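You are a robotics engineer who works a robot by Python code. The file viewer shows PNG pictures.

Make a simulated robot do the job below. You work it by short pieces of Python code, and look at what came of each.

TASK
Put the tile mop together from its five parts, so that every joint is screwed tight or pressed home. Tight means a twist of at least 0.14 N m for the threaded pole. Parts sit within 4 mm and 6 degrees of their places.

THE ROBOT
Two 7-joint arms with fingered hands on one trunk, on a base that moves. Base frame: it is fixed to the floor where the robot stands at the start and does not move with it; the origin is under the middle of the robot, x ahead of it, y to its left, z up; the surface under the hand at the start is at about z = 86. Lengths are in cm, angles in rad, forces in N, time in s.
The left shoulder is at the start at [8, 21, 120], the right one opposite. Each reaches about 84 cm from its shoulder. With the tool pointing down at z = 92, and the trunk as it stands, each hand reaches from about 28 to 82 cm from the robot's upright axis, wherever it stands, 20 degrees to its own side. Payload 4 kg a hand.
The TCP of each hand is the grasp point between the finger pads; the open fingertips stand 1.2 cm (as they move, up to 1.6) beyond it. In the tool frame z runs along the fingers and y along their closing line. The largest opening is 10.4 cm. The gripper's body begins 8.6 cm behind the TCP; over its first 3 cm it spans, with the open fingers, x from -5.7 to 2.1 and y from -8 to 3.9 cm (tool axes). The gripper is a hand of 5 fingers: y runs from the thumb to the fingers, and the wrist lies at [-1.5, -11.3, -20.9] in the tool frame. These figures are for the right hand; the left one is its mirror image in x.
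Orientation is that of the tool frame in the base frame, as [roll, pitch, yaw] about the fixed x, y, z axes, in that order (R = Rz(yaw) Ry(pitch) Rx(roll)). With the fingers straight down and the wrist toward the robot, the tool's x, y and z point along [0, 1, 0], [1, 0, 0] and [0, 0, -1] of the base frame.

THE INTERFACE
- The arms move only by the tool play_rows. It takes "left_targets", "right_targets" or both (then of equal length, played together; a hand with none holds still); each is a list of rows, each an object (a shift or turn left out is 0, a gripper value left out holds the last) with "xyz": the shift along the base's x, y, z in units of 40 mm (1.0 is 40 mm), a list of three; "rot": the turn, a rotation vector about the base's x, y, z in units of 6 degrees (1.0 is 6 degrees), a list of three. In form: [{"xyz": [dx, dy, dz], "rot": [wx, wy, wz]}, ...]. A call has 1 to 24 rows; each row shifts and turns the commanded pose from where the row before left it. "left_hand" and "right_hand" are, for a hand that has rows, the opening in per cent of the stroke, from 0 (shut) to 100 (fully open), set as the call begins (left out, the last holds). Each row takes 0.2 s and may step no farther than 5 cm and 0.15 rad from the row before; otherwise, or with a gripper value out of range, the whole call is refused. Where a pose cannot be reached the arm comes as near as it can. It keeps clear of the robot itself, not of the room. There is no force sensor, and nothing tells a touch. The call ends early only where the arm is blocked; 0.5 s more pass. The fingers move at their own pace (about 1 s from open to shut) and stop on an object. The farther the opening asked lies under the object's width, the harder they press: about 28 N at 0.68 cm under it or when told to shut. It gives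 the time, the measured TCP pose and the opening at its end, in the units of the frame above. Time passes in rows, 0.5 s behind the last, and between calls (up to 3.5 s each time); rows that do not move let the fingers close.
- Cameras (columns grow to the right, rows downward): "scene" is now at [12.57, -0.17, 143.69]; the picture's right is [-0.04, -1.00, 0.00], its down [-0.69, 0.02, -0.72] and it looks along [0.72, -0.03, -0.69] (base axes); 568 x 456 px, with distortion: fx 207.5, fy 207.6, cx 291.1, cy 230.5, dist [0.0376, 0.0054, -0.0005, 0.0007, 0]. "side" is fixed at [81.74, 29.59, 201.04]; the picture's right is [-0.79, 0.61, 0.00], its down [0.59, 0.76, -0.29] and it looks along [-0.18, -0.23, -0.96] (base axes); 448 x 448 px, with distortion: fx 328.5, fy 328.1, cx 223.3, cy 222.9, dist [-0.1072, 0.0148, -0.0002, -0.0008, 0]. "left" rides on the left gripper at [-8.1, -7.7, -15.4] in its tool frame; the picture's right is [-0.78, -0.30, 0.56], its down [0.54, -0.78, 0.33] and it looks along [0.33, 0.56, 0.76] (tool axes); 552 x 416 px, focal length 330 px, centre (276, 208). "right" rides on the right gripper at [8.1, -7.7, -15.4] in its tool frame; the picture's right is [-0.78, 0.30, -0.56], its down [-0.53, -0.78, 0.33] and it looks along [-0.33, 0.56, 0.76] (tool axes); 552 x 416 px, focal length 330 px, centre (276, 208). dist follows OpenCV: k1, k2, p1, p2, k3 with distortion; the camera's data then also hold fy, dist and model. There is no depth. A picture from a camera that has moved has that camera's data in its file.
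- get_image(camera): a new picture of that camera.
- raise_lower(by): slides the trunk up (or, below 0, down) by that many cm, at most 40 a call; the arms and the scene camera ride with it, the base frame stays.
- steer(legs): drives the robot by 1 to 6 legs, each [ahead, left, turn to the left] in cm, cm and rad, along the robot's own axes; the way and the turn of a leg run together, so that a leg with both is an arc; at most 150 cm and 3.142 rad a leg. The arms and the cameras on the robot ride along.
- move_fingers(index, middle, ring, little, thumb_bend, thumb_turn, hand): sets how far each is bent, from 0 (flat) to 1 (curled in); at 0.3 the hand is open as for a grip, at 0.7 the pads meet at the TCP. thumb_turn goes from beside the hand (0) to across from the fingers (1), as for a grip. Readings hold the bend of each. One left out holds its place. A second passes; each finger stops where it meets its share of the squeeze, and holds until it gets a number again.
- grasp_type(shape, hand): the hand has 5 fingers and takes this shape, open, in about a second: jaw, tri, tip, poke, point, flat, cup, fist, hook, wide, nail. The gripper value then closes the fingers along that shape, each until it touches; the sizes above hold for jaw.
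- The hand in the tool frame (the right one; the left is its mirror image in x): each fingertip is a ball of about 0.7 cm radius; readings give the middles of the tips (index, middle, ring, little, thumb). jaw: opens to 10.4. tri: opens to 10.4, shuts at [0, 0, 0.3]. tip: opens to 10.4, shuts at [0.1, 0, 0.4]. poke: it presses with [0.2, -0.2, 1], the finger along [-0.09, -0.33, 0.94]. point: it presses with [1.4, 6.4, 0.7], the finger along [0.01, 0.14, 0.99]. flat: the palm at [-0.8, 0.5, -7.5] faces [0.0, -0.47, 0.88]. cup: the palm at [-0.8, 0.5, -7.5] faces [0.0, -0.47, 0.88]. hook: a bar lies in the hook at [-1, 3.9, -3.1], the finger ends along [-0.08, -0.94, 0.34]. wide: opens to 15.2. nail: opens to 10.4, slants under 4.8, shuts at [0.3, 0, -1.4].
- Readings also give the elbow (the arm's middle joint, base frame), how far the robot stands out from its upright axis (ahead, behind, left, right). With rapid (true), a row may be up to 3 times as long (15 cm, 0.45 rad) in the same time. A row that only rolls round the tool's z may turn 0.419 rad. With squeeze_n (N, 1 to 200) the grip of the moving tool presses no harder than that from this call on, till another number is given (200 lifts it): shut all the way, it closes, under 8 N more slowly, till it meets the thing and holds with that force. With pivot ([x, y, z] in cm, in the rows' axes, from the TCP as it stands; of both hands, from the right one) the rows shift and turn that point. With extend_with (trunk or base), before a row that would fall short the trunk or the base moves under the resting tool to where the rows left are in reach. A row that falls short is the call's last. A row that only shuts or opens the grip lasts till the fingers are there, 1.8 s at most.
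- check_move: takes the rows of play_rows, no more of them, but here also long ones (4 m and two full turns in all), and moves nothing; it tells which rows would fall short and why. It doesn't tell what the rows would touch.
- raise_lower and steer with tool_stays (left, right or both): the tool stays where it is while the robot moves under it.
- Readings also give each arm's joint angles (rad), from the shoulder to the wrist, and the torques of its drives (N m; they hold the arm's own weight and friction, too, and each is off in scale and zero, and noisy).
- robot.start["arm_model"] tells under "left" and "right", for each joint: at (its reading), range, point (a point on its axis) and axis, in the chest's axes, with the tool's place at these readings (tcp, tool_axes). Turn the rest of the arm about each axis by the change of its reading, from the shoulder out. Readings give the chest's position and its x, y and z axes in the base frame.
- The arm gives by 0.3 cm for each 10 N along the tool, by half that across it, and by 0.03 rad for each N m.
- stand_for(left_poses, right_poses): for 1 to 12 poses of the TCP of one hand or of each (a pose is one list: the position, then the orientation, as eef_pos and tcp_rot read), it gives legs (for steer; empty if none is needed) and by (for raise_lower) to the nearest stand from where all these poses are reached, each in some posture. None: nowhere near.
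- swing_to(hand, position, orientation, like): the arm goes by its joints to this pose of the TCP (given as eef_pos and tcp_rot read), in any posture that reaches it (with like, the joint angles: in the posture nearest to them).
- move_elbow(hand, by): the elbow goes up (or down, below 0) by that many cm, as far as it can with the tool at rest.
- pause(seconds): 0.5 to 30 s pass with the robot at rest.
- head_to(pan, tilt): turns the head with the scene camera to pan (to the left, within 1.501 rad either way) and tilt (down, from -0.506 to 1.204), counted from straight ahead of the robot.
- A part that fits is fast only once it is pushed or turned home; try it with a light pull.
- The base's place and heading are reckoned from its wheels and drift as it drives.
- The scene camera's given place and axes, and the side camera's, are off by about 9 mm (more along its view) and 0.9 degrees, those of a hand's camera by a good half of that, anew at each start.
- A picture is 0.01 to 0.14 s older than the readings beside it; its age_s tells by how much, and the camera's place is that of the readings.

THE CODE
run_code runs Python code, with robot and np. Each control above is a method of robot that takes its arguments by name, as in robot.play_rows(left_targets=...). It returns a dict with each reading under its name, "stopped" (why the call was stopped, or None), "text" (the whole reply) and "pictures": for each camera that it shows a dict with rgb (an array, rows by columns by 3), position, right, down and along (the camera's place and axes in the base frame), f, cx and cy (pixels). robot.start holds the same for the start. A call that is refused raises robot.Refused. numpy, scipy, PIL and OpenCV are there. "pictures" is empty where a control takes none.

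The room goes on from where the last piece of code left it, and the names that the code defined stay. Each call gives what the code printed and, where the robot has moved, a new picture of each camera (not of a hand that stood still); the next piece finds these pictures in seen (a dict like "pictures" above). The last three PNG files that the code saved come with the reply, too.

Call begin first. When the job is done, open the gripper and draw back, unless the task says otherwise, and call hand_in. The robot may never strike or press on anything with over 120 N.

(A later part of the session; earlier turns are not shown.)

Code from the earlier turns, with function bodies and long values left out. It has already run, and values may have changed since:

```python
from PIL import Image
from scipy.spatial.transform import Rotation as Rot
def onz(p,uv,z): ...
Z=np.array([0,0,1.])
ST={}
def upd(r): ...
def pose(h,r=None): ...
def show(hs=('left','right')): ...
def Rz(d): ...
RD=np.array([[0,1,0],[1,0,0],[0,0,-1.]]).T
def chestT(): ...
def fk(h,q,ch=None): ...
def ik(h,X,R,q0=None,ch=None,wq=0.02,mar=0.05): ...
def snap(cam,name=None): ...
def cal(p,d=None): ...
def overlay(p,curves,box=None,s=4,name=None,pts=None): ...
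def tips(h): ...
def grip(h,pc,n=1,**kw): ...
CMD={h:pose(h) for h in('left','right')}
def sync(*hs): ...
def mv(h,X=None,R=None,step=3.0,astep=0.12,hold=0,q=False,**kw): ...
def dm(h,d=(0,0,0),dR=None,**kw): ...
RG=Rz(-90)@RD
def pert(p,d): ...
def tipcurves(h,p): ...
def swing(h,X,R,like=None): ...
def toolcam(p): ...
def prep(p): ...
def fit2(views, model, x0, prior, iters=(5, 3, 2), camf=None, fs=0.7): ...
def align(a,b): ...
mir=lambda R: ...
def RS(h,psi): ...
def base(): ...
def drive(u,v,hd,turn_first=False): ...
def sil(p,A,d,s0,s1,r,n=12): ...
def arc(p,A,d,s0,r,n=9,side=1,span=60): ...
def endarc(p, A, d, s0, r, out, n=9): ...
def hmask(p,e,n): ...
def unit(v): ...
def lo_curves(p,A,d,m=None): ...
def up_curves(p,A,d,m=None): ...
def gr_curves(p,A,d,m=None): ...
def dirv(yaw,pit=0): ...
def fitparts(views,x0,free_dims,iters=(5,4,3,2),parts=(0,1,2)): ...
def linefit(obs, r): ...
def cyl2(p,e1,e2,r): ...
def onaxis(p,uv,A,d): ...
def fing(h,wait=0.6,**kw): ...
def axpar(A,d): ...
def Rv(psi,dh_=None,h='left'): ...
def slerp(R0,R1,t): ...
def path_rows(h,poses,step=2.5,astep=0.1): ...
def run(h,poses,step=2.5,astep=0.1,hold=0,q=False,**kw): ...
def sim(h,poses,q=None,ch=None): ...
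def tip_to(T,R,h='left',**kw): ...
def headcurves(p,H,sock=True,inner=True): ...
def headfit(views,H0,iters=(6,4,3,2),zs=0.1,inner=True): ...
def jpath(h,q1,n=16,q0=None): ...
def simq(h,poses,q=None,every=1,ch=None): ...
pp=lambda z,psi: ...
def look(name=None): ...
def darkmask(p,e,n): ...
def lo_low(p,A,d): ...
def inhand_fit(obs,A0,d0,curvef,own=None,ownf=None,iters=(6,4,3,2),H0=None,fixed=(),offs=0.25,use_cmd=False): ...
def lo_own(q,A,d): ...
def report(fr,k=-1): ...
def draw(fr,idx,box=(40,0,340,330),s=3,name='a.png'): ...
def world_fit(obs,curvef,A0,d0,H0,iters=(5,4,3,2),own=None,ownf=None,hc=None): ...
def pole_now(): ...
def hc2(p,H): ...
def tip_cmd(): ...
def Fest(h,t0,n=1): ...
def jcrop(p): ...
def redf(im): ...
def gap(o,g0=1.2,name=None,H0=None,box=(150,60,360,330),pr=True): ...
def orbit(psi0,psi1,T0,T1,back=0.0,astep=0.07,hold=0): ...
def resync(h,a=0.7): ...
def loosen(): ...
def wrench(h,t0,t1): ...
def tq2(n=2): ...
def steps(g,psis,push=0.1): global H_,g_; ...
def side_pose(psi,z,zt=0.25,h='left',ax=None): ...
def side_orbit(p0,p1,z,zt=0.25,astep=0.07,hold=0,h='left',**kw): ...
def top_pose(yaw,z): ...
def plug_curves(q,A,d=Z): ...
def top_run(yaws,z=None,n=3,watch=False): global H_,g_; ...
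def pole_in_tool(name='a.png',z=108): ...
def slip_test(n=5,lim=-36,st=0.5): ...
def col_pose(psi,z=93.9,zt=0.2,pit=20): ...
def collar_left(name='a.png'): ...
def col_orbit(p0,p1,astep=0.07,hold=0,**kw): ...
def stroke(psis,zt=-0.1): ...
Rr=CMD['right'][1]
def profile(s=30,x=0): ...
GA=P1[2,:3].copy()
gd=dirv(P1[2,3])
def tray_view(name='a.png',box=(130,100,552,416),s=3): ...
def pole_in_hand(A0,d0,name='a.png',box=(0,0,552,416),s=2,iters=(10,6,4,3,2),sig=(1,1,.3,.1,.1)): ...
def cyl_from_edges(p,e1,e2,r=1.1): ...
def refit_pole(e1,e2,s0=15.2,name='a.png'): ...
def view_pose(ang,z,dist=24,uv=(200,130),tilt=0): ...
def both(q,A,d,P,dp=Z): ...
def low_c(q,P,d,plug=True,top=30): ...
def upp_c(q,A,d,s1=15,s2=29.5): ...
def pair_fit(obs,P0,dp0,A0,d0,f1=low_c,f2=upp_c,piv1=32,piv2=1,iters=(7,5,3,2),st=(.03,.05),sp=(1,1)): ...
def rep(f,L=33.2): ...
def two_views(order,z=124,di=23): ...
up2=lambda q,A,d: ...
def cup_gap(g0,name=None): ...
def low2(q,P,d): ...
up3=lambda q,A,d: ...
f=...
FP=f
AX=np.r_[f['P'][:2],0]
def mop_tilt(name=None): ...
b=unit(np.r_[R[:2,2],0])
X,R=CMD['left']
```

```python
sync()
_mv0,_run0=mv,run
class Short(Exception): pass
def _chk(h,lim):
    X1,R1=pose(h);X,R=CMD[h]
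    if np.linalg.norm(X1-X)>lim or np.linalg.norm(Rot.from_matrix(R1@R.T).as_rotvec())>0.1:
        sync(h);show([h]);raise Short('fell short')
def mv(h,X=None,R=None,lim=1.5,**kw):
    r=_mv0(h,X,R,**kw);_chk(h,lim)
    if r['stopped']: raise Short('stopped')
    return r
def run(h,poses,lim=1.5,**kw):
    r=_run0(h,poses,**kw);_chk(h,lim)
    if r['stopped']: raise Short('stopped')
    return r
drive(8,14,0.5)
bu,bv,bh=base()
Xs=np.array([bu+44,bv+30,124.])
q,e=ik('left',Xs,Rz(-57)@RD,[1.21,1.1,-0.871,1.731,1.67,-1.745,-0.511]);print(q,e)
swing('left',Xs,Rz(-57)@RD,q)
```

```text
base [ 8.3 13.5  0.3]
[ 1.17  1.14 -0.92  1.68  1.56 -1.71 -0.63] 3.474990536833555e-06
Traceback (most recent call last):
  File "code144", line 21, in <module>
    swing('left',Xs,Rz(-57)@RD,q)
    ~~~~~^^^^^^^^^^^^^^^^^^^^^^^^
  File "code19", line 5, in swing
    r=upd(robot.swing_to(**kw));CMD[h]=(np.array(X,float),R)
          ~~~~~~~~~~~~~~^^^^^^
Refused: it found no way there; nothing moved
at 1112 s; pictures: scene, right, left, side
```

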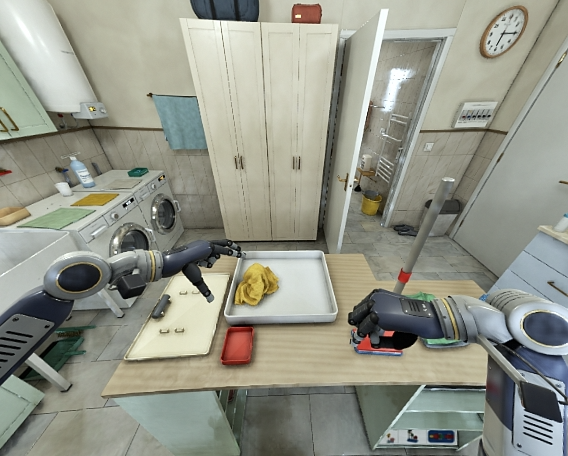

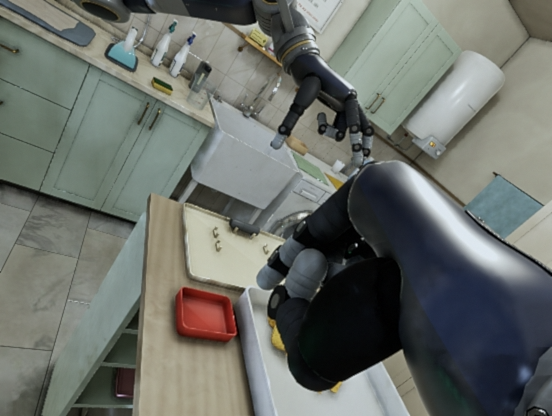

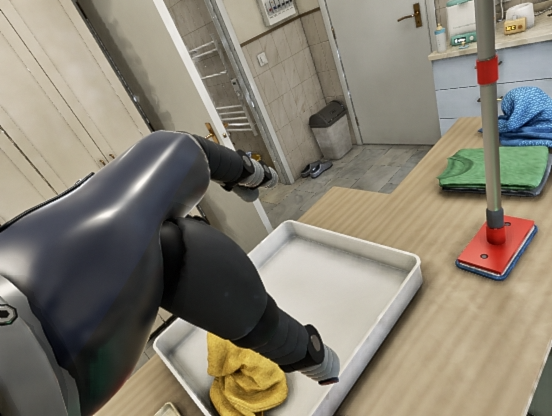

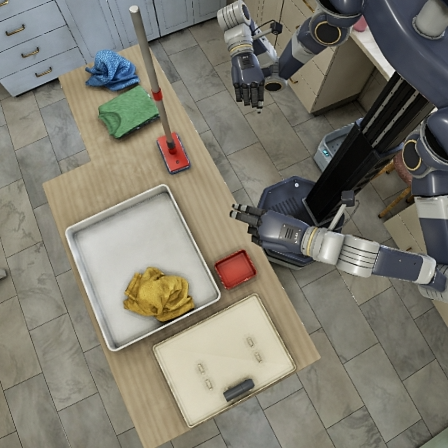

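```python
q0=np.array(ST['r']['left_joint angles'])
QS=[q0,np.array([-1.3,-0.3,1.4,2.0,1.7,-0.9,0.]),np.array([0,0.,0.1,2.0,1.7,-0.9,0]),np.array([1.1,0.35,-0.95,2.0,1.7,-1.0,-0.1]),q]
for a,b in zip(QS[:-1],QS[1:]):
    for t in(0,.25,.5,.75):
        X,R,pts=fk('left',a+(b-a)*t);print(np.round(a+(b-a)*t,2),X,'elb',pts[3],'wr',pts[5])
    print()
```

```text
[-1.85 -1.15  1.92  1.94  1.71 -0.93 -0.08] [ 55.24  29.45 129.19] elb [ 21.49  61.33 127.3 ] wr [ 44.06  46.92 140.96]
[-1.72 -0.94  1.79  1.95  1.71 -0.92 -0.06] [ 53.29  29.3  124.62] elb [ 17.26  58.71 122.03] wr [ 42.49  48.13 134.49]
[-1.58 -0.73  1.66  1.97  1.7  -0.92 -0.04] [ 51.55  27.29 122.38] elb [ 13.91  54.48 117.53] wr [ 40.69  47.39 129.2 ]
[-1.44 -0.51  1.53  1.98  1.7  -0.91 -0.02] [ 50.6   24.27 122.79] elb [ 11.89  49.06 113.97] wr [ 39.35  45.11 125.55]

[-1.3 -0.3  1.4  2.   1.7 -0.9  0. ] [ 50.57  21.26 125.84] elb [ 11.52  42.97 111.5 ] wr [ 38.91  41.97 123.86]
[-0.98 -0.22  1.08  2.    1.7  -0.9   0.  ] [ 50.08  20.16 125.76] elb [ 10.17  39.95 111.03] wr [ 38.08  40.45 122.18]
[-0.65 -0.15  0.75  2.    1.7  -0.9   0.  ] [ 50.27  19.05 127.46] elb [ 10.38  37.14 110.62] wr [ 38.2   38.85 121.89]
[-0.32 -0.08  0.43  2.    1.7  -0.9   0.  ] [ 50.84  18.37 130.22] elb [ 11.83  35.16 110.28] wr [ 39.06  37.71 122.76]

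[ 0.   0.   0.1  2.   1.7 -0.9  0. ] [ 51.44  18.17 133.11] elb [ 13.96  34.46 110.06] wr [ 40.24  37.33 124.38]
[ 0.28  0.09 -0.16  2.    1.7  -0.92 -0.02] [ 51.71  18.39 135.43] elb [ 16.49  35.17 110.01] wr [ 41.43  37.99 126.55]
[ 0.55  0.18 -0.43  2.    1.7  -0.95 -0.05] [ 51.81  18.84 136.34] elb [ 18.42  37.19 110.21] wr [ 42.19  39.2  128.5 ]
[ 0.82  0.26 -0.69  2.    1.7  -0.98 -0.08] [ 51.84  19.61 135.5 ] elb [ 19.24  40.19 110.7 ] wr [ 42.42  40.77 129.82]

[ 1.1   0.35 -0.95  2.    1.7  -1.   -0.1 ] [ 51.71  20.92 132.8 ] elb [ 18.59  43.63 111.49] wr [ 42.09  42.58 130.21]
[ 1.12  0.55 -0.94  1.92  1.67 -1.18 -0.23] [ 52.46  23.94 128.15] elb [ 20.75  48.56 113.84] wr [ 44.06  45.8  132.62]
[ 1.14  0.74 -0.93  1.84  1.63 -1.35 -0.36] [ 52.99  29.16 124.71] elb [ 22.49  53.06 117.2 ] wr [ 45.65  48.89 135.9 ]
[ 1.16  0.94 -0.93  1.76  1.6  -1.53 -0.49] [ 53.03  35.95 123.19] elb [ 23.77  56.94 121.44] wr [ 46.79  51.63 140.03]
at 1112 s; pictures: none, as the robot has not moved
```

```python
for qq in QS[1:]:
    X,R,pts=fk('left',qq)
    try: swing('left',X,R,qq)
    except robot.Refused as e: print('refused',e);break
```

```text
left pos [ 50.57  21.18 125.87] x [ 0.35  0.18 -0.92] y [0.93 0.02 0.36] z [ 0.08 -0.98 -0.17] w 10.31 
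   q [-1.639, -1.058, 1.15, 2.016, 0.03, 0.309, 2.065] tq [0.39, -5.97, 3.45, 3.2, 0.39, 0.8, -0.04] elb [ 16.01  61.46 126.03] bend [0.3, 0.3, 0.95, 0.96, 0.3, 0.97]
t 1114.9 chest [  8.56  13.66 140.2 ] hd 0.006000000000000005
refused it found no way there; nothing moved
at 1115 s; pictures: scene, left, side
```

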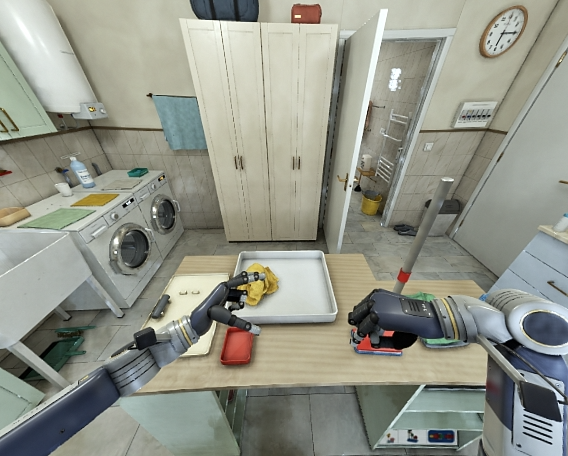

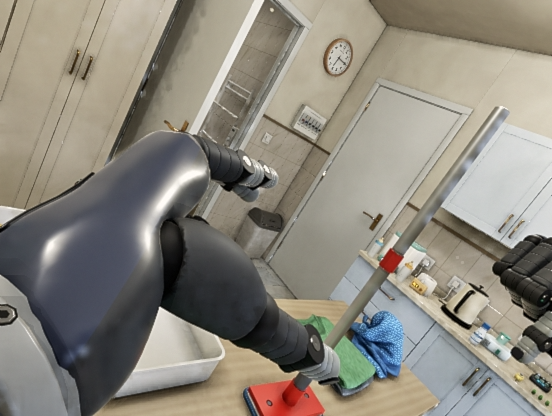

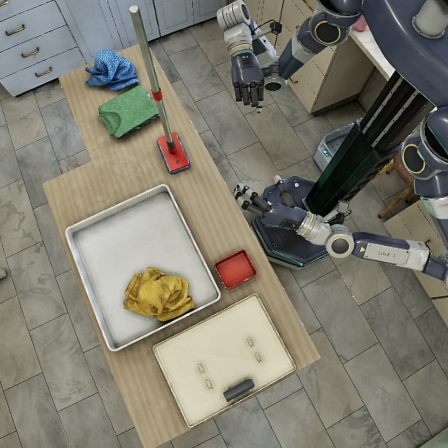

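```python
upd(robot.move_elbow(hand='left',by=-20));sync();show(['left'])
X,R=CMD['left']
mv('left',[66,20,130],Rz(30)@R,step=2.0,astep=0.08);show(['left'])
```

```text
left pos [ 50.57  21.24 125.85] x [ 0.35  0.18 -0.92] y [0.93 0.01 0.36] z [ 0.07 -0.98 -0.16] w 10.31 
   q [-1.435, -0.62, 1.309, 2.009, -1.127, 0.586, 3.0] tq [-0.18, -3.08, 2.33, 4.55, 0.89, -0.51, -0.07] elb [ 11.13  52.07 115.99] bend [0.3, 0.3, 0.95, 0.96, 0.3, 0.97]
t 1116.6 chest [  8.49  13.61 140.22] hd 0.006000000000000005
left cmd [ 66.  20. 130.] err [-6.82  0.37 -1.83] [ -0.1    0.06 -13.05]
left pos [ 59.18  20.37 128.17] x [ 0.28  0.27 -0.92] y [0.89 0.28 0.36] z [ 0.36 -0.92 -0.16] w 10.31 
   q [-1.857, -0.862, 1.384, 1.99, -0.3, -0.126, 2.314] tq [-0.03, -5.64, 3.8, 4.35, -0.21, 0.37, 0.02] elb [ 20.6   57.11 120.97] bend [0.3, 0.3, 0.95, 0.96, 0.3, 0.97]
t 1118.2 chest [  8.52  13.65 140.18] hd 0.006000000000000005
Traceback (most recent call last):
  File "code147", line 4, in <module>
    mv('left',[66,20,130],Rz(30)@R,step=2.0,astep=0.08);show(['left'])
    ~~^^^^^^^^^^^^^^^^^^^^^^^^^^^^^^^^^^^^^^^^^^^^^^^^^
  File "code144", line 10, in mv
    r=_mv0(h,X,R,**kw);_chk(h,lim)
                       ~~~~^^^^^^^
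  File "code144", line 8, in _chk
    sync(h);show([h]);raise Short('fell short')
                      ^^^^^^^^^^^^^^^^^^^^^^^^^
Short: fell short
at 1118 s; pictures: scene, left, side
```

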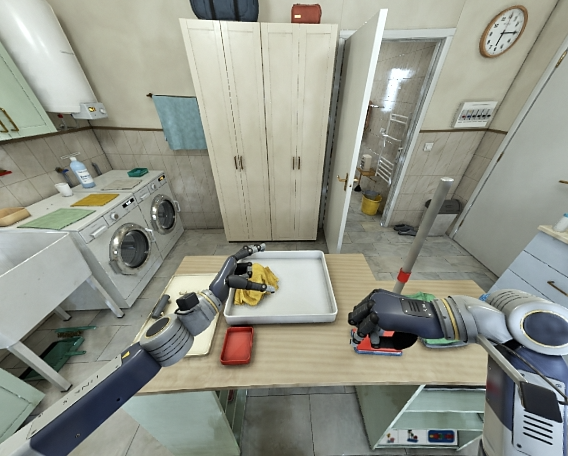

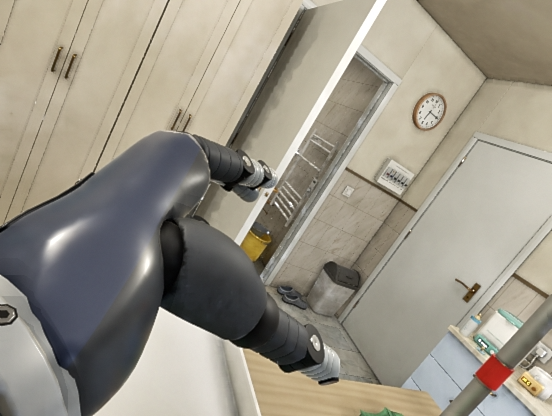

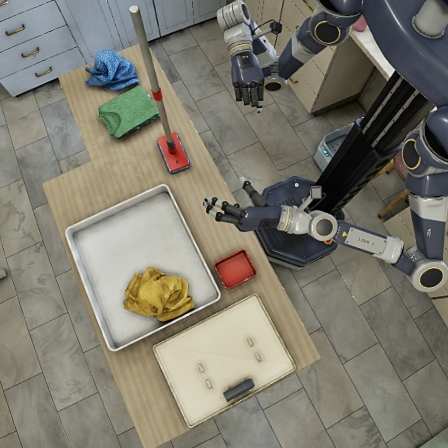

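```python
q0=np.array(ST['r']['left_joint angles']);ch=chestT()
X0,R0,_=fk('left',q0,ch)
rng=np.random.default_rng(0);C=[]
for i in range(3000):
    qt=np.array([rng.uniform(-.2,1.2),rng.uniform(.3,1.2),rng.uniform(-1,0.2),rng.uniform(1.0,2.2),rng.uniform(.5,2.0),rng.uniform(-1.6,-.5),rng.uniform(-.8,1.2)])
    X1,R1,p1=fk('left',qt,ch)
    if X1[2]<108 or X1[1]<15 or X1[0]<45: continue
    P=np.array([fk('left',q0+(qt-q0)*t,ch)[0] for t in np.linspace(0,1,9)])
    L=X1-X0;tt=np.clip((P-X0)@L/(L@L),0,1);dev=np.linalg.norm(P-X0-tt[:,None]*L,axis=1).max();sink=min(X0[2],X1[2])-P[:,2].min()
    if P[:,1].min()>12: C.append((max(dev/20,sink/5),dev,sink,qt,X1,R1))
C.sort(key=lambda c:c[0])
for c in C[:8]: print(np.round(c[:3],2),c[3],c[4],c[5][:,2])
for c in C[:12]:
    try:
        swing('left',c[4],c[5],c[3]);break
    except robot.Refused as e: print('refused',e)
```

```text
[ 1.17 14.12  5.84] [ 0.77  1.2   0.09  2.18  1.06 -0.97  0.05] [ 45.19  40.62 169.99] [ 0.95 -0.27  0.14]
[1.19 8.66 5.93] [ 0.69  1.15 -0.39  2.1   1.27 -0.52  0.13] [ 48.4   24.32 166.94] [ 0.64 -0.76  0.08]
[1.2  7.64 6.01] [ 0.13  0.77  0.19  2.11  0.93 -0.57  0.35] [ 54.35  34.06 163.93] [ 0.66 -0.66  0.36]
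[1.23 6.35 6.14] [-0.1   0.99  0.06  2.12  1.03 -0.65 -0.14] [ 46.57  19.14 169.03] [ 0.53 -0.79  0.3 ]
[1.23 7.38 6.17] [ 0.03  0.45  0.07  2.19  0.79 -0.52  1.08] [ 55.55  27.8  155.01] [ 0.41 -0.78  0.47]
[1.25 6.47 6.26] [-0.07  0.89  0.06  2.19  0.63 -0.82  0.49] [ 51.69  21.18 164.09] [ 0.59 -0.8   0.16]
[1.26 6.67 6.29] [ 0.23  0.9  -0.13  2.17  1.07 -0.66  0.38] [ 47.52  20.85 164.79] [ 0.41 -0.89  0.17]
[ 1.26 13.53  6.31] [ 0.6   1.08  0.14  2.05  0.83 -0.59 -0.38] [ 48.66  49.98 172.87] [0.91 0.12 0.4 ]
refused it found no way there; nothing moved
refused it found no way there; nothing moved
refused it found no way there; nothing moved
refused it found no way there; nothing moved
refused it found no way there; nothing moved
refused it found no way there; nothing moved
refused it found no way there; nothing moved
refused it found no way there; nothing moved
refused it found no way there; nothing moved
refused it found no way there; nothing moved
refused it found no way there; nothing moved
refused it found no way there; nothing moved
at 1118 s; pictures: scene, side
```

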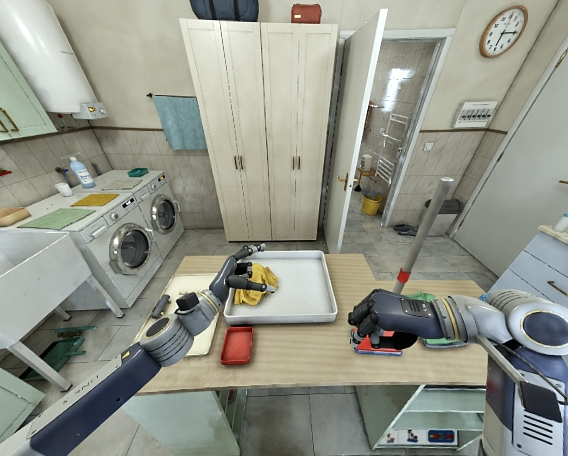

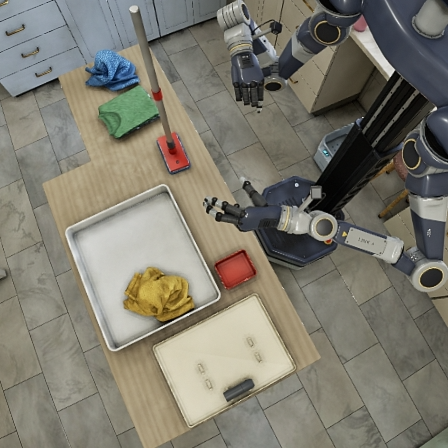

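```python
sync();X,R=CMD['left']
try: mv('left',[52,26,112],R,step=2.0)
except Short: pass
show(['left'])
def find_swing(N=2500):
    q0=np.array(ST['r']['left_joint angles']);ch=chestT()
    X0,R0,_=fk('left',q0,ch);C=[]
    for i in range(N):
        qt=np.array([rng.uniform(-.2,1.2),rng.uniform(.3,1.2),rng.uniform(-1,0.2),rng.uniform(1.0,2.2),rng.uniform(.5,2.0),rng.uniform(-1.6,-.5),rng.uniform(-.8,1.2)])
        X1,R1,p1=fk('left',qt,ch)
        if X1[2]<108 or X1[2]>150 or X1[1]<15 or X1[0]<45: continue
        P=np.array([fk('left',q0+(qt-q0)*t,ch)[0] for t in np.linspace(0,1,9)])
        L=X1-X0;tt=np.clip((P-X0)@L/(L@L),0,1);dev=np.linalg.norm(P-X0-tt[:,None]*L,axis=1).max();sink=min(X0[2],X1[2])-P[:,2].min()
        if P[:,1].min()>12: C.append((max(dev/20,sink/5),dev,sink,qt,X1,R1))
    C.sort(key=lambda c:c[0]);return C
C=find_swing()
for c in C[:6]: print(np.round(c[:3],2),c[3],c[4],c[5][:,2])
for c in C[:10]:
    if c[0]>1: break
    try:
        swing('left',c[4],c[5],c[3]);break
    except robot.Refused as e: print('refused',e)
```

```text
left cmd [ 52.  26. 112.] err [-0.09 -0.14  0.23] [-0.1  -0.02  0.1 ]
left pos [ 51.91  25.86 112.23] x [ 0.28  0.27 -0.92] y [0.89 0.29 0.36] z [ 0.36 -0.92 -0.16] w 10.31 
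   q [-1.093, -0.607, 0.817, 1.723, -0.374, 0.499, 1.962] tq [0.13, -2.32, 2.14, 6.06, 0.44, 0.76, 0.03] elb [  6.37  49.94 116.22] bend [0.3, 0.3, 0.95, 0.96, 0.3, 0.97]
t 1120.7 chest [  8.44  13.69 140.05] hd 0.006000000000000005
[0.24 4.76 0.47] [ 0.94  0.45 -0.94  1.83  1.04 -0.77  0.54] [ 63.96  24.74 124.85] [ 0.33 -0.86 -0.39]
[0.26 5.12 0.67] [ 1.08  0.34 -0.93  1.93  0.87 -0.96  1.01] [ 62.17  29.49 122.85] [ 0.41 -0.87 -0.28]
[0.26 5.14 0.  ] [ 0.56  0.65 -0.81  2.07  0.56 -0.85  0.06] [ 61.59  17.37 135.43] [ 0.68 -0.43 -0.6 ]
[0.26 5.19 0.  ] [ 0.6   0.59 -0.68  1.81  0.79 -0.8   1.02] [ 67.75  22.22 132.02] [ 0.39 -0.89 -0.26]
[0.26 5.23 0.09] [ 0.48  0.39 -0.35  1.73  0.72 -0.51  0.73] [ 71.34  33.37 130.37] [ 0.69 -0.71 -0.14]
[0.26 5.28 0.  ] [ 0.72  0.63 -0.88  2.03  0.82 -0.54  1.04] [ 60.34  18.28 142.15] [ 0.35 -0.94 -0.07]
left pos [ 63.94  24.67 124.79] x [ 0.14  0.46 -0.88] y [0.93 0.24 0.27] z [ 0.33 -0.86 -0.39] w 10.31 
   q [0.92, 0.424, -0.909, 1.85, 1.028, -0.794, 0.534] tq [0.24, 7.79, 2.15, 4.79, 0.66, 0.96, 0.01] elb [ 21.75  44.98 112.41] bend [0.3, 0.3, 0.95, 0.96, 0.3, 0.97]
t 1124.9 chest [  8.54  13.69 140.19] hd 0.006000000000000005
at 1125 s; pictures: scene, left, side
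```

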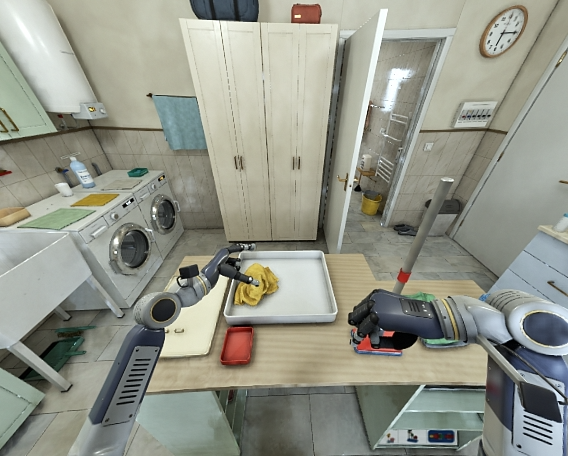

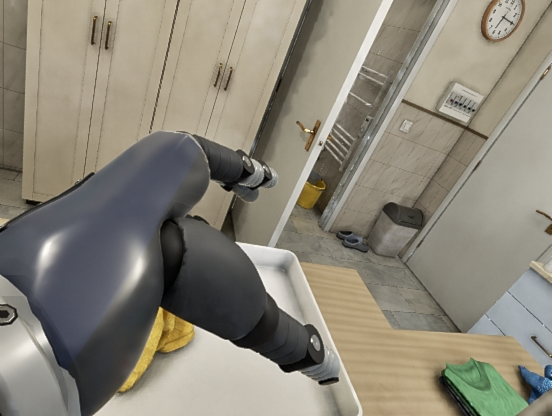

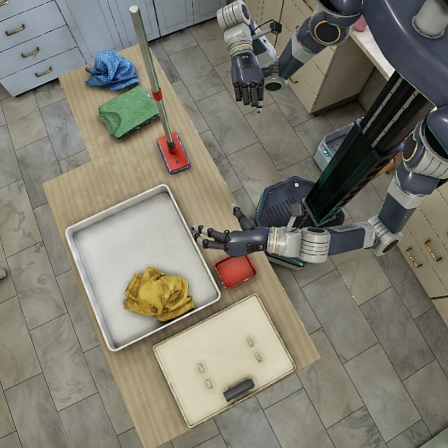

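```python
mv('left',[56,42,127],Rz(-57)@RD,step=2.5,astep=0.1)
drive(13,42,-33)
upd(robot.head_to(pan=0.7,tilt=0.8))
upd(robot.raise_lower(by=-20));sync();show()
grip('left',55,2)
V=[]
for X,R in [([78,68,103],Rz(-45)@RD),([82,67,100],Rz(-100)@RD),([74,66,99],RG),([77,66,96],RG)]:
    mv('left',X,R,hold=2,q=True);V.append(cal(prep(snap('left'))))
ims=[overlay(p,gr_curves(p,GA,gd),None,1) for p in V]
Image.fromarray(np.vstack([np.hstack(ims[:2]),np.hstack(ims[2:])])).save('a.png')
```

```text
left cmd [ 56.  42. 127.] err [ 0.2  -0.02  0.18] [-0.12  0.13 -0.17]
base [ 13.1  42.  -32.7]
left pos [ 68.37  39.48 107.28] x [ 1.   -0.01 -0.  ] y [-0.01 -1.    0.  ] z [-0. -0. -1.] w 10.31 
   q [1.044, 1.255, -0.881, 1.553, 1.585, -1.695, -0.579] tq [0.66, 11.73, 3.69, 1.3, 0.46, 0.74, 0.01] elb [ 55.05  69.33 109.56] bend [0.3, 0.3, 0.95, 0.96, 0.3, 0.97]
right pos [ 34.03  14.12 107.19] x [-0.69  0.72  0.08] y [0.65 0.56 0.52] z [ 0.33  0.41 -0.85] w 0.03 
   q [0.845, 0.492, -0.426, 2.142, 1.682, -1.857, -0.518] tq [0.22, 5.84, 0.64, 1.05, 0.44, 1.03, -0.07] elb [ 9.05  7.45 93.16] bend [0.71, 0.93, 0.95, 0.96, 1.0, 1.0]
t 1137.1 chest [ 13.02  41.96 120.13] hd -0.5700000000000001
left tri w 5.64 [[-0.94, 3.43, 0.4], [0.91, 3.65, 0.4], [2.48, -0.62, -5.54], [3.63, -0.84, -6.26], [-0.05, -3.6, 0.32]] [0.48, 0.48, 0.95, 0.96, 0.48, 1.0]
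at 1147 s; pictures: scene, right, left, side, a.png
```

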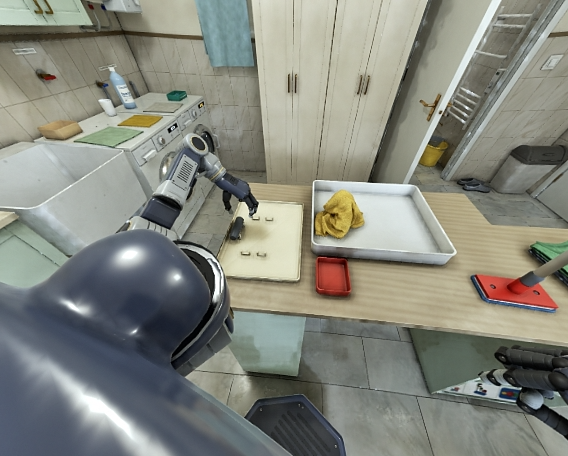

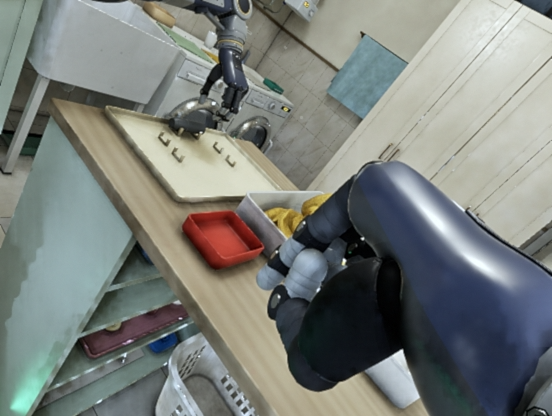

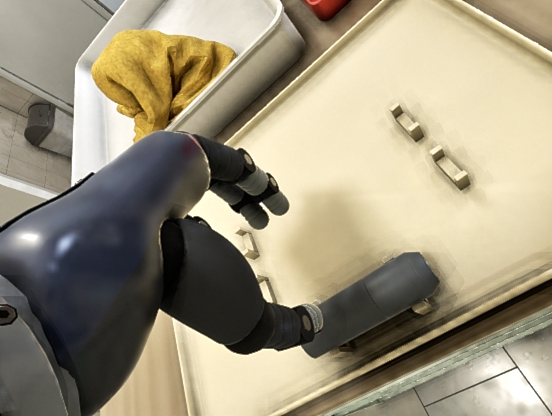

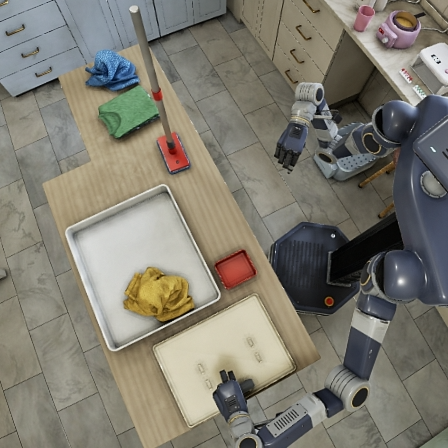

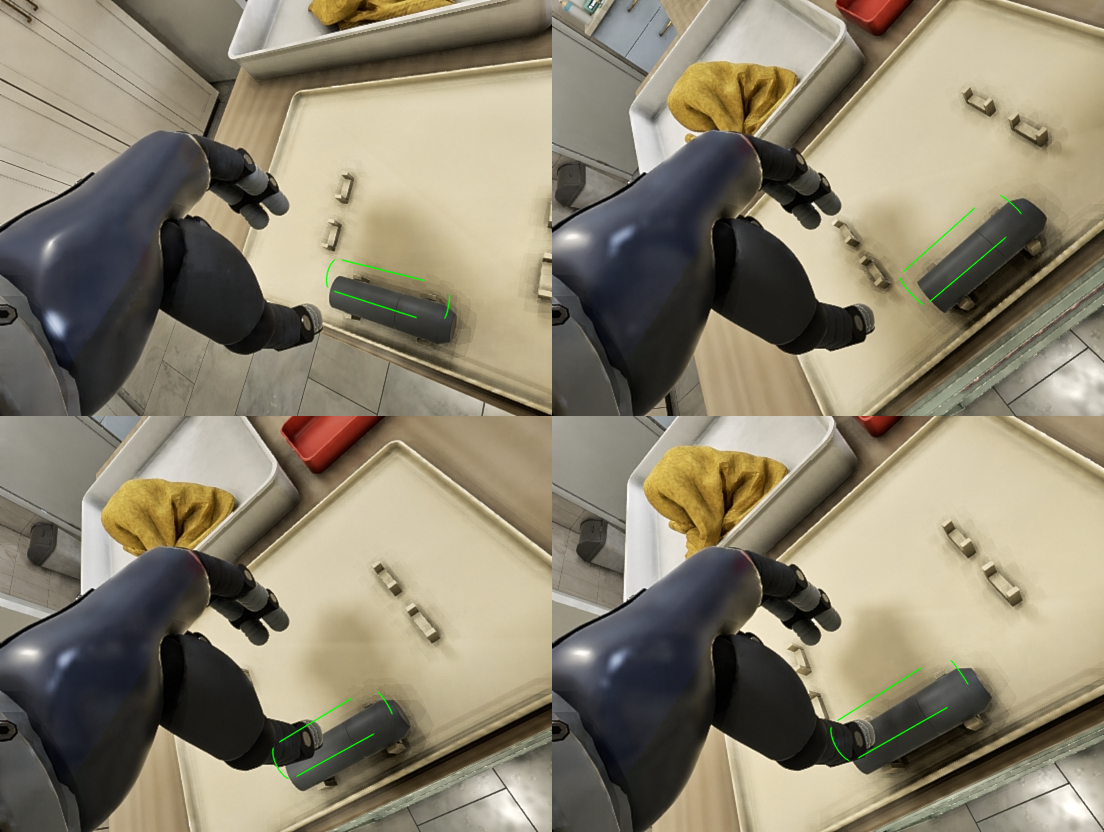

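```python
def grip_c(q,A,d,mask=darkmask):
    cs=sil(q,A,d,0.2,8.6,1.55,14)+[endarc(q,A,d,0,1.55,-1),endarc(q,A,d,10.0,1.1,1)]
    return [(c,mask,None,8) for c in cs]
def single_fit(vs,A0,d0,cf,piv=5,iters=(9,6,4,3,2),sig5=(1,1,1,.05,.05),cs=(.08,.002)):
    ap=axpar(A0,d0);n=len(vs);camf=lambda x,i:pert(vs[i],x[5+6*i:11+6*i])
    mod=lambda x,i:cf(camf(x,i),*ap(x[:5],piv))
    sig=np.r_[sig5,np.tile([cs[0]]*3+[cs[1]]*3,n)]
    x,s,E=fit2(vs,mod,np.zeros(len(sig)),lambda x:x/sig,iters=iters,camf=camf)
    A,d=ap(x[:5],piv)
    return dict(A=A,d=d,cam=[camf(x,i) for i in range(n)],cur=[[c[0] for c in mod(x,i)] for i in range(n)],E=E,x=x)
f=single_fit(V,GA+[-1.2,1.6,0],gd,grip_c);print(f['A'],f['d'])
draw(f,[0,1,3],(280,170,520,380),2,'a.png')
```

```text
[80.94 68.96 88.82] [-1.   -0.05 -0.  ]
at 1147 s; pictures: a.png
```

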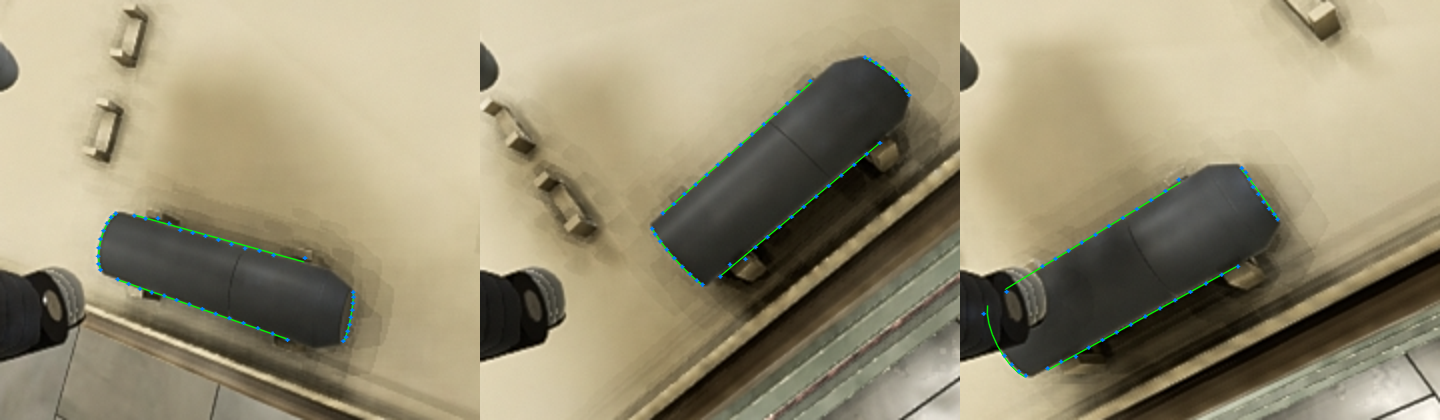

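```python
GA,gd=f['A'].copy(),f['d'].copy()
q=f['cam'][3];print([onz(q,uv,88.0) for uv in[(400,370),(480,320),(540,283)]])
yaw=np.degrees(np.arctan2(-gd[1],-gd[0]));RGp=Rz(yaw)@RG
G=GA+gd*5.0;print(yaw,G)
grip('left',42,3)
mv('left',G+[0,0,4],RGp,step=1.5,hold=1)
mv('left',G+[0,0,1.8],RGp,step=0.8,hold=2)
def grip_view(name='a.png'):
    p=cal(prep(snap('left')))
    overlay(p,gr_curves(p,GA,gd)+tipcurves('left',p),(150,130,500,400),3,name)
    X,R=pose('left');print('grip pt in tool',R.T@(G-X))
grip_view()
```

```text
[array([75.86, 73.09, 88.  ]), array([70.18, 72.31, 88.  ]), array([66.45, 71.81, 88.  ])]
2.846528730872522 [75.95 68.71 88.79]
left tri w 4.36 [[-0.9, 2.88, 0.45], [0.92, 2.95, 0.39], [2.48, -0.62, -5.54], [3.63, -0.84, -6.26], [-0.02, -3.07, 0.33]] [0.53, 0.53, 0.95, 0.96, 0.54, 1.0]
left cmd [75.95 68.71 92.79] err [-0.12 -0.16 -0.22] [-0.14 -0.18 -0.04]
left cmd [75.95 68.71 90.59] err [-0.13 -0.3  -0.11] [-0.14 -0.18 -0.04]
grip pt in tool [ 0.14 -0.3   1.69]
at 1150 s; pictures: scene, left, side, a.png
```

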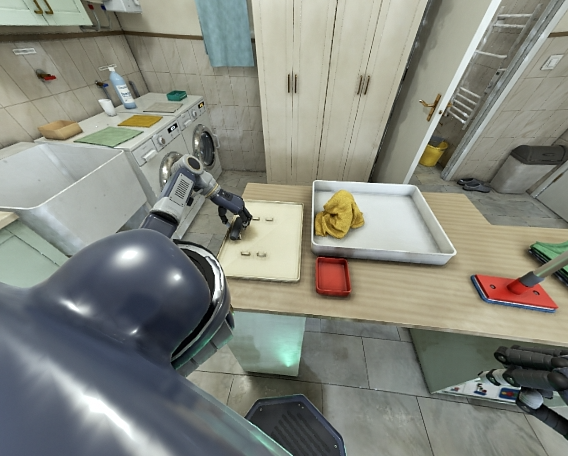

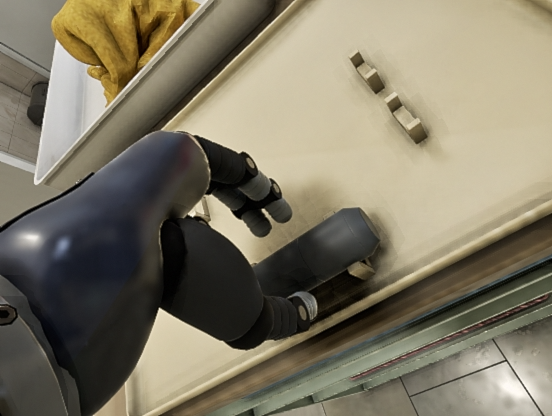

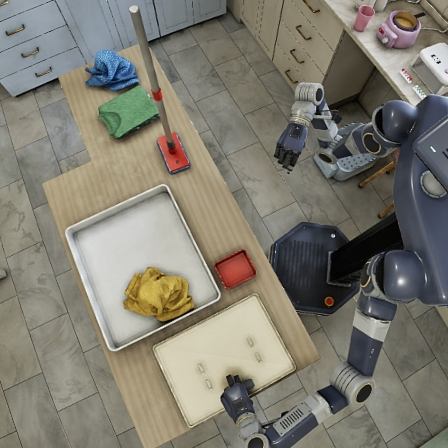

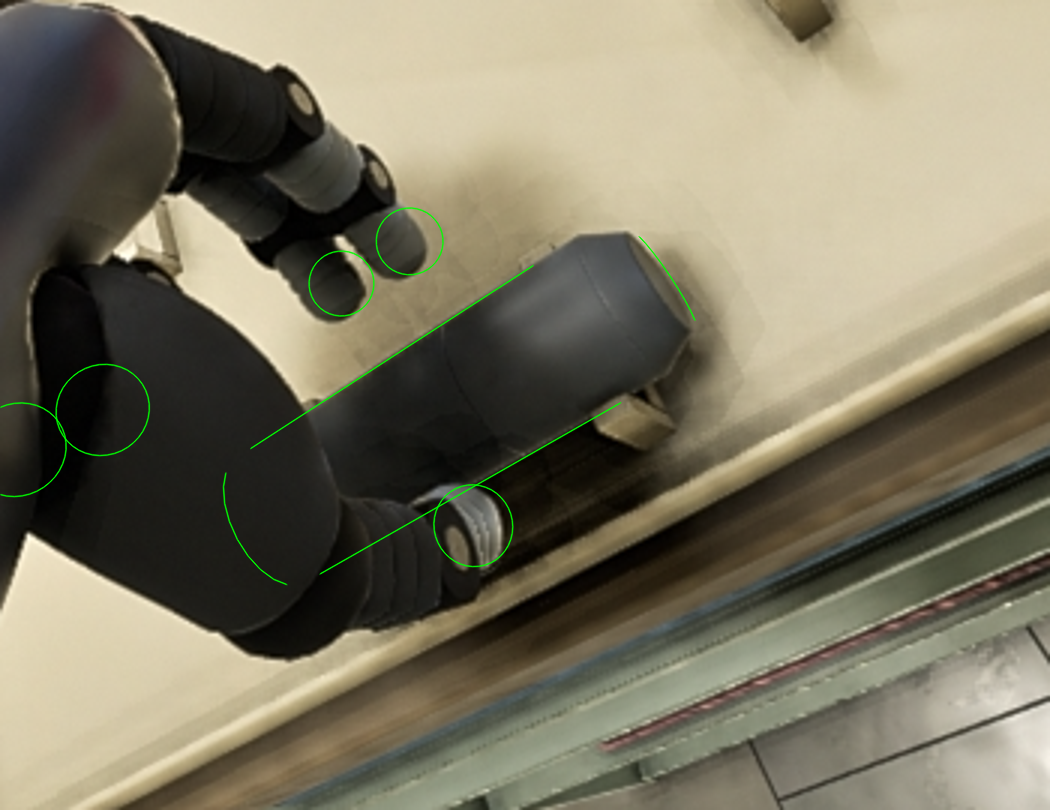

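```python
grip('left',38,3)
mv('left',G+[0.05,0.2,0.1],RGp,step=0.5,hold=2)
grip_view('a.png')
grip('left',0,7,squeeze_n=16)
grip_view('b.png')
```

```text
left tri w 3.86 [[-0.83, 2.7, 0.32], [0.9, 2.66, 0.36], [2.48, -0.62, -5.54], [3.63, -0.84, -6.26], [0.04, -2.76, 0.3]] [0.55, 0.55, 0.95, 0.96, 0.55, 1.0]
left cmd [76.   68.91 88.89] err [-0.05 -0.16 -0.03] [-0.14 -0.18 -0.04]
grip pt in tool [-0.    0.04  0.07]
left tri w 2.38 [[-0.91, 2.01, 0.37], [0.88, 1.93, 0.44], [2.48, -0.54, -6.42], [3.72, -0.61, -6.98], [-0.1, -1.94, 0.31]] [0.6, 0.61, 1.0, 1.0, 0.6, 1.0]
grip pt in tool [-0.01  0.05  0.03]
at 1155 s; pictures: scene, left, side, a.png, b.png
```

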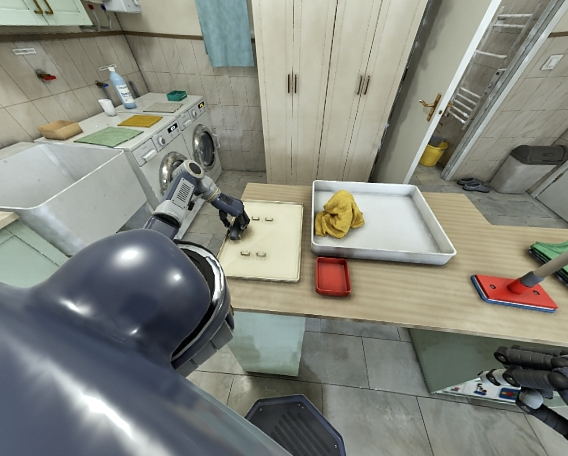

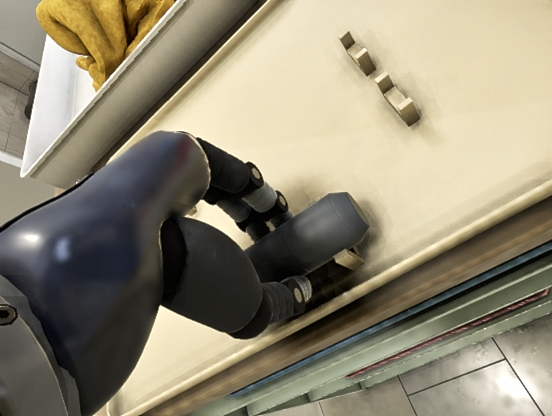

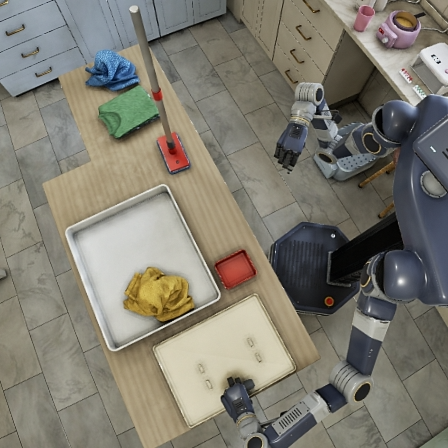

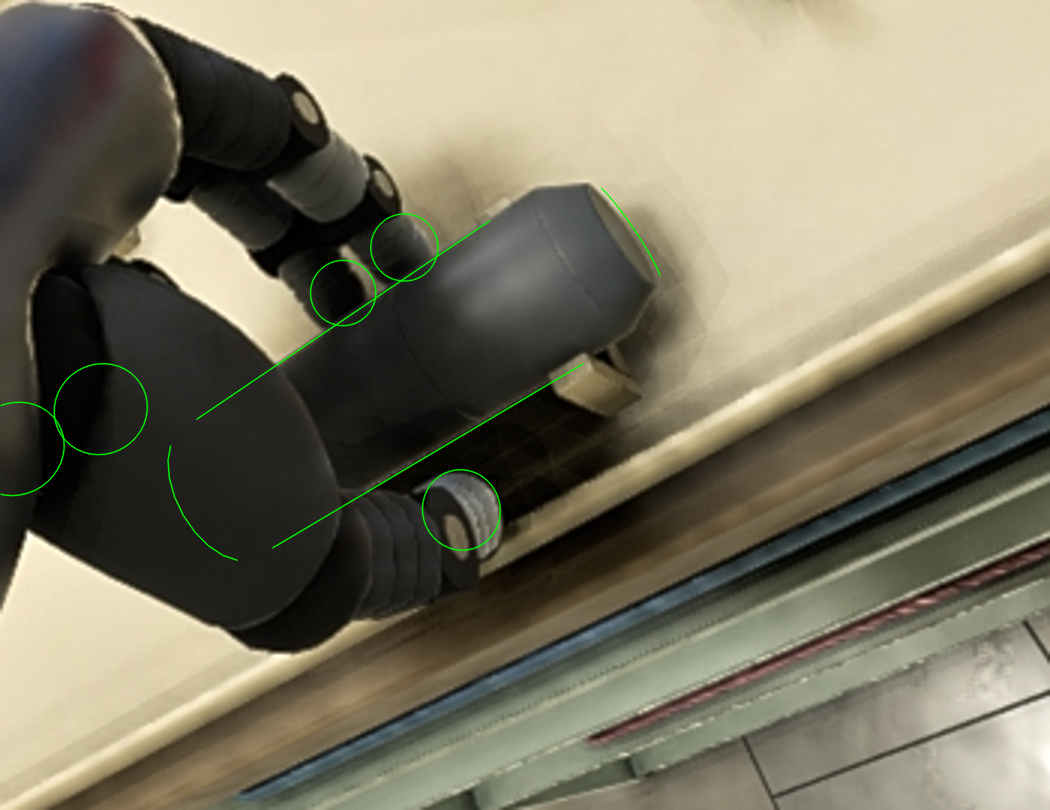

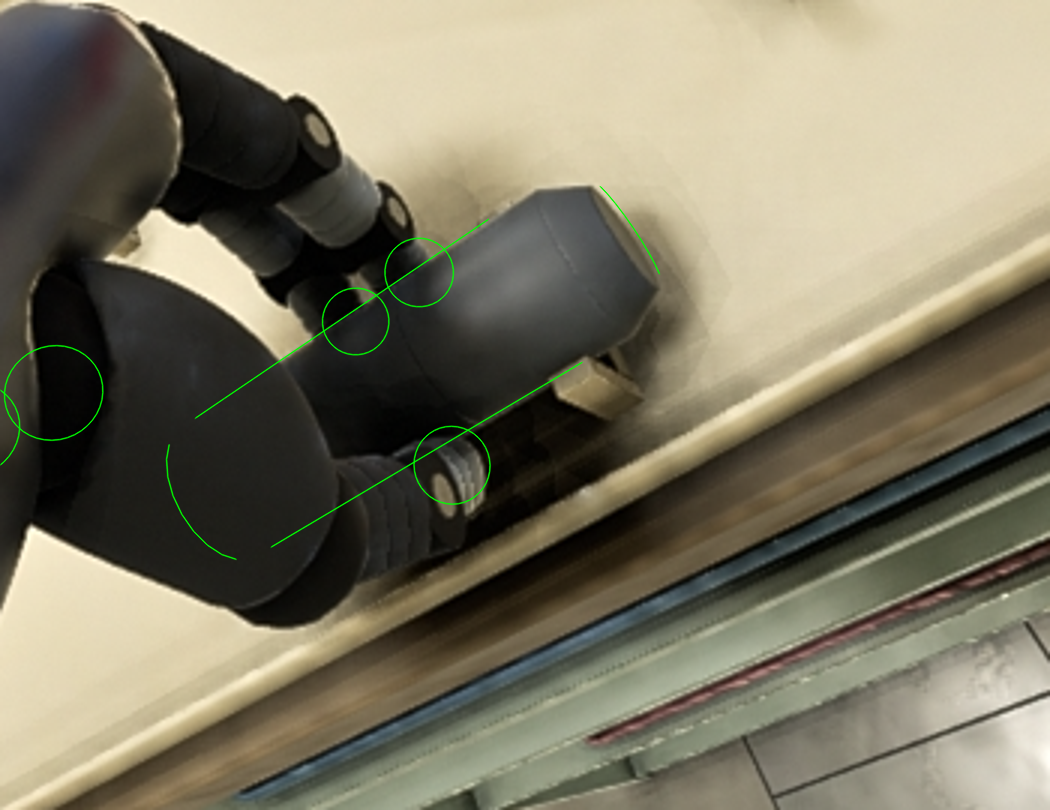

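```python
def grip_in_hand(A0,d0,name='a.png'):
    p=toolcam(prep(snap('left')))
    def cf(q,A,d):
        cs=sil(q,A,d,5.8,8.6,1.55,12)+sil(q,A,d,8.9,9.8,1.33,3)[:0]+[endarc(q,A,d,10.0,1.1,1),arc(q,A,d,8.75,1.55,7,span=45)]
        return [(c,None,None,6) for c in cs]
    f=single_fit([p],A0,d0,cf,iters=(6,4,3,2),sig5=(.4,.3,.3,.05,.05),cs=(1e-3,1e-5))
    overlay(f['cam'][0],f['cur'][0]+gr_curves(p,f['A'],f['d'])[:3],(200,150,420,340),4,name,f['E'][0][0][f['E'][0][2]])
    print('centre',f['A']+5*f['d'],'d',f['d'],ST['r']['left_grip_width']);return f['A'],f['d']
Ag,dg=grip_in_hand(np.array([5,0,0.05]),np.array([-1.,0,0]))
resync('left',0.5)
dm('left',[0,0,2.5],step=0.6,hold=1)
dm('left',[0,-6,1],step=1.0,hold=1)
Ag,dg=grip_in_hand(Ag,dg,'b.png')
upd(robot.pause(seconds=6))
Ag,dg=grip_in_hand(Ag,dg,'c.png');tips('left')
```

```text
centre [ 0.06 -0.07 -0.13] d [-1.   -0.02  0.  ] 2.38
left cmd [75.98 68.83 91.36] err [ 0.03 -0.11 -0.14] [-0.13 -0.09 -0.02]
left cmd [75.98 62.83 92.36] err [-0.13  0.02 -0.23] [-0.07 -0.09 -0.02]
centre [ 0.12  0.07 -0.05] d [-1.   -0.01  0.01] 2.37
centre [ 0.09  0.09 -0.04] d [-1.    0.01  0.01] 2.42
left tri w 2.42 [[-0.73, 1.9, 0.41], [0.88, 1.93, 0.44], [2.52, -0.38, -6.62], [3.72, -0.61, -6.98], [-0.14, -1.99, 0.15]] [0.61, 0.61, 1.0, 1.0, 0.6, 1.0]
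at 1164 s; pictures: scene, left, side, a.png, b.png, c.png
```

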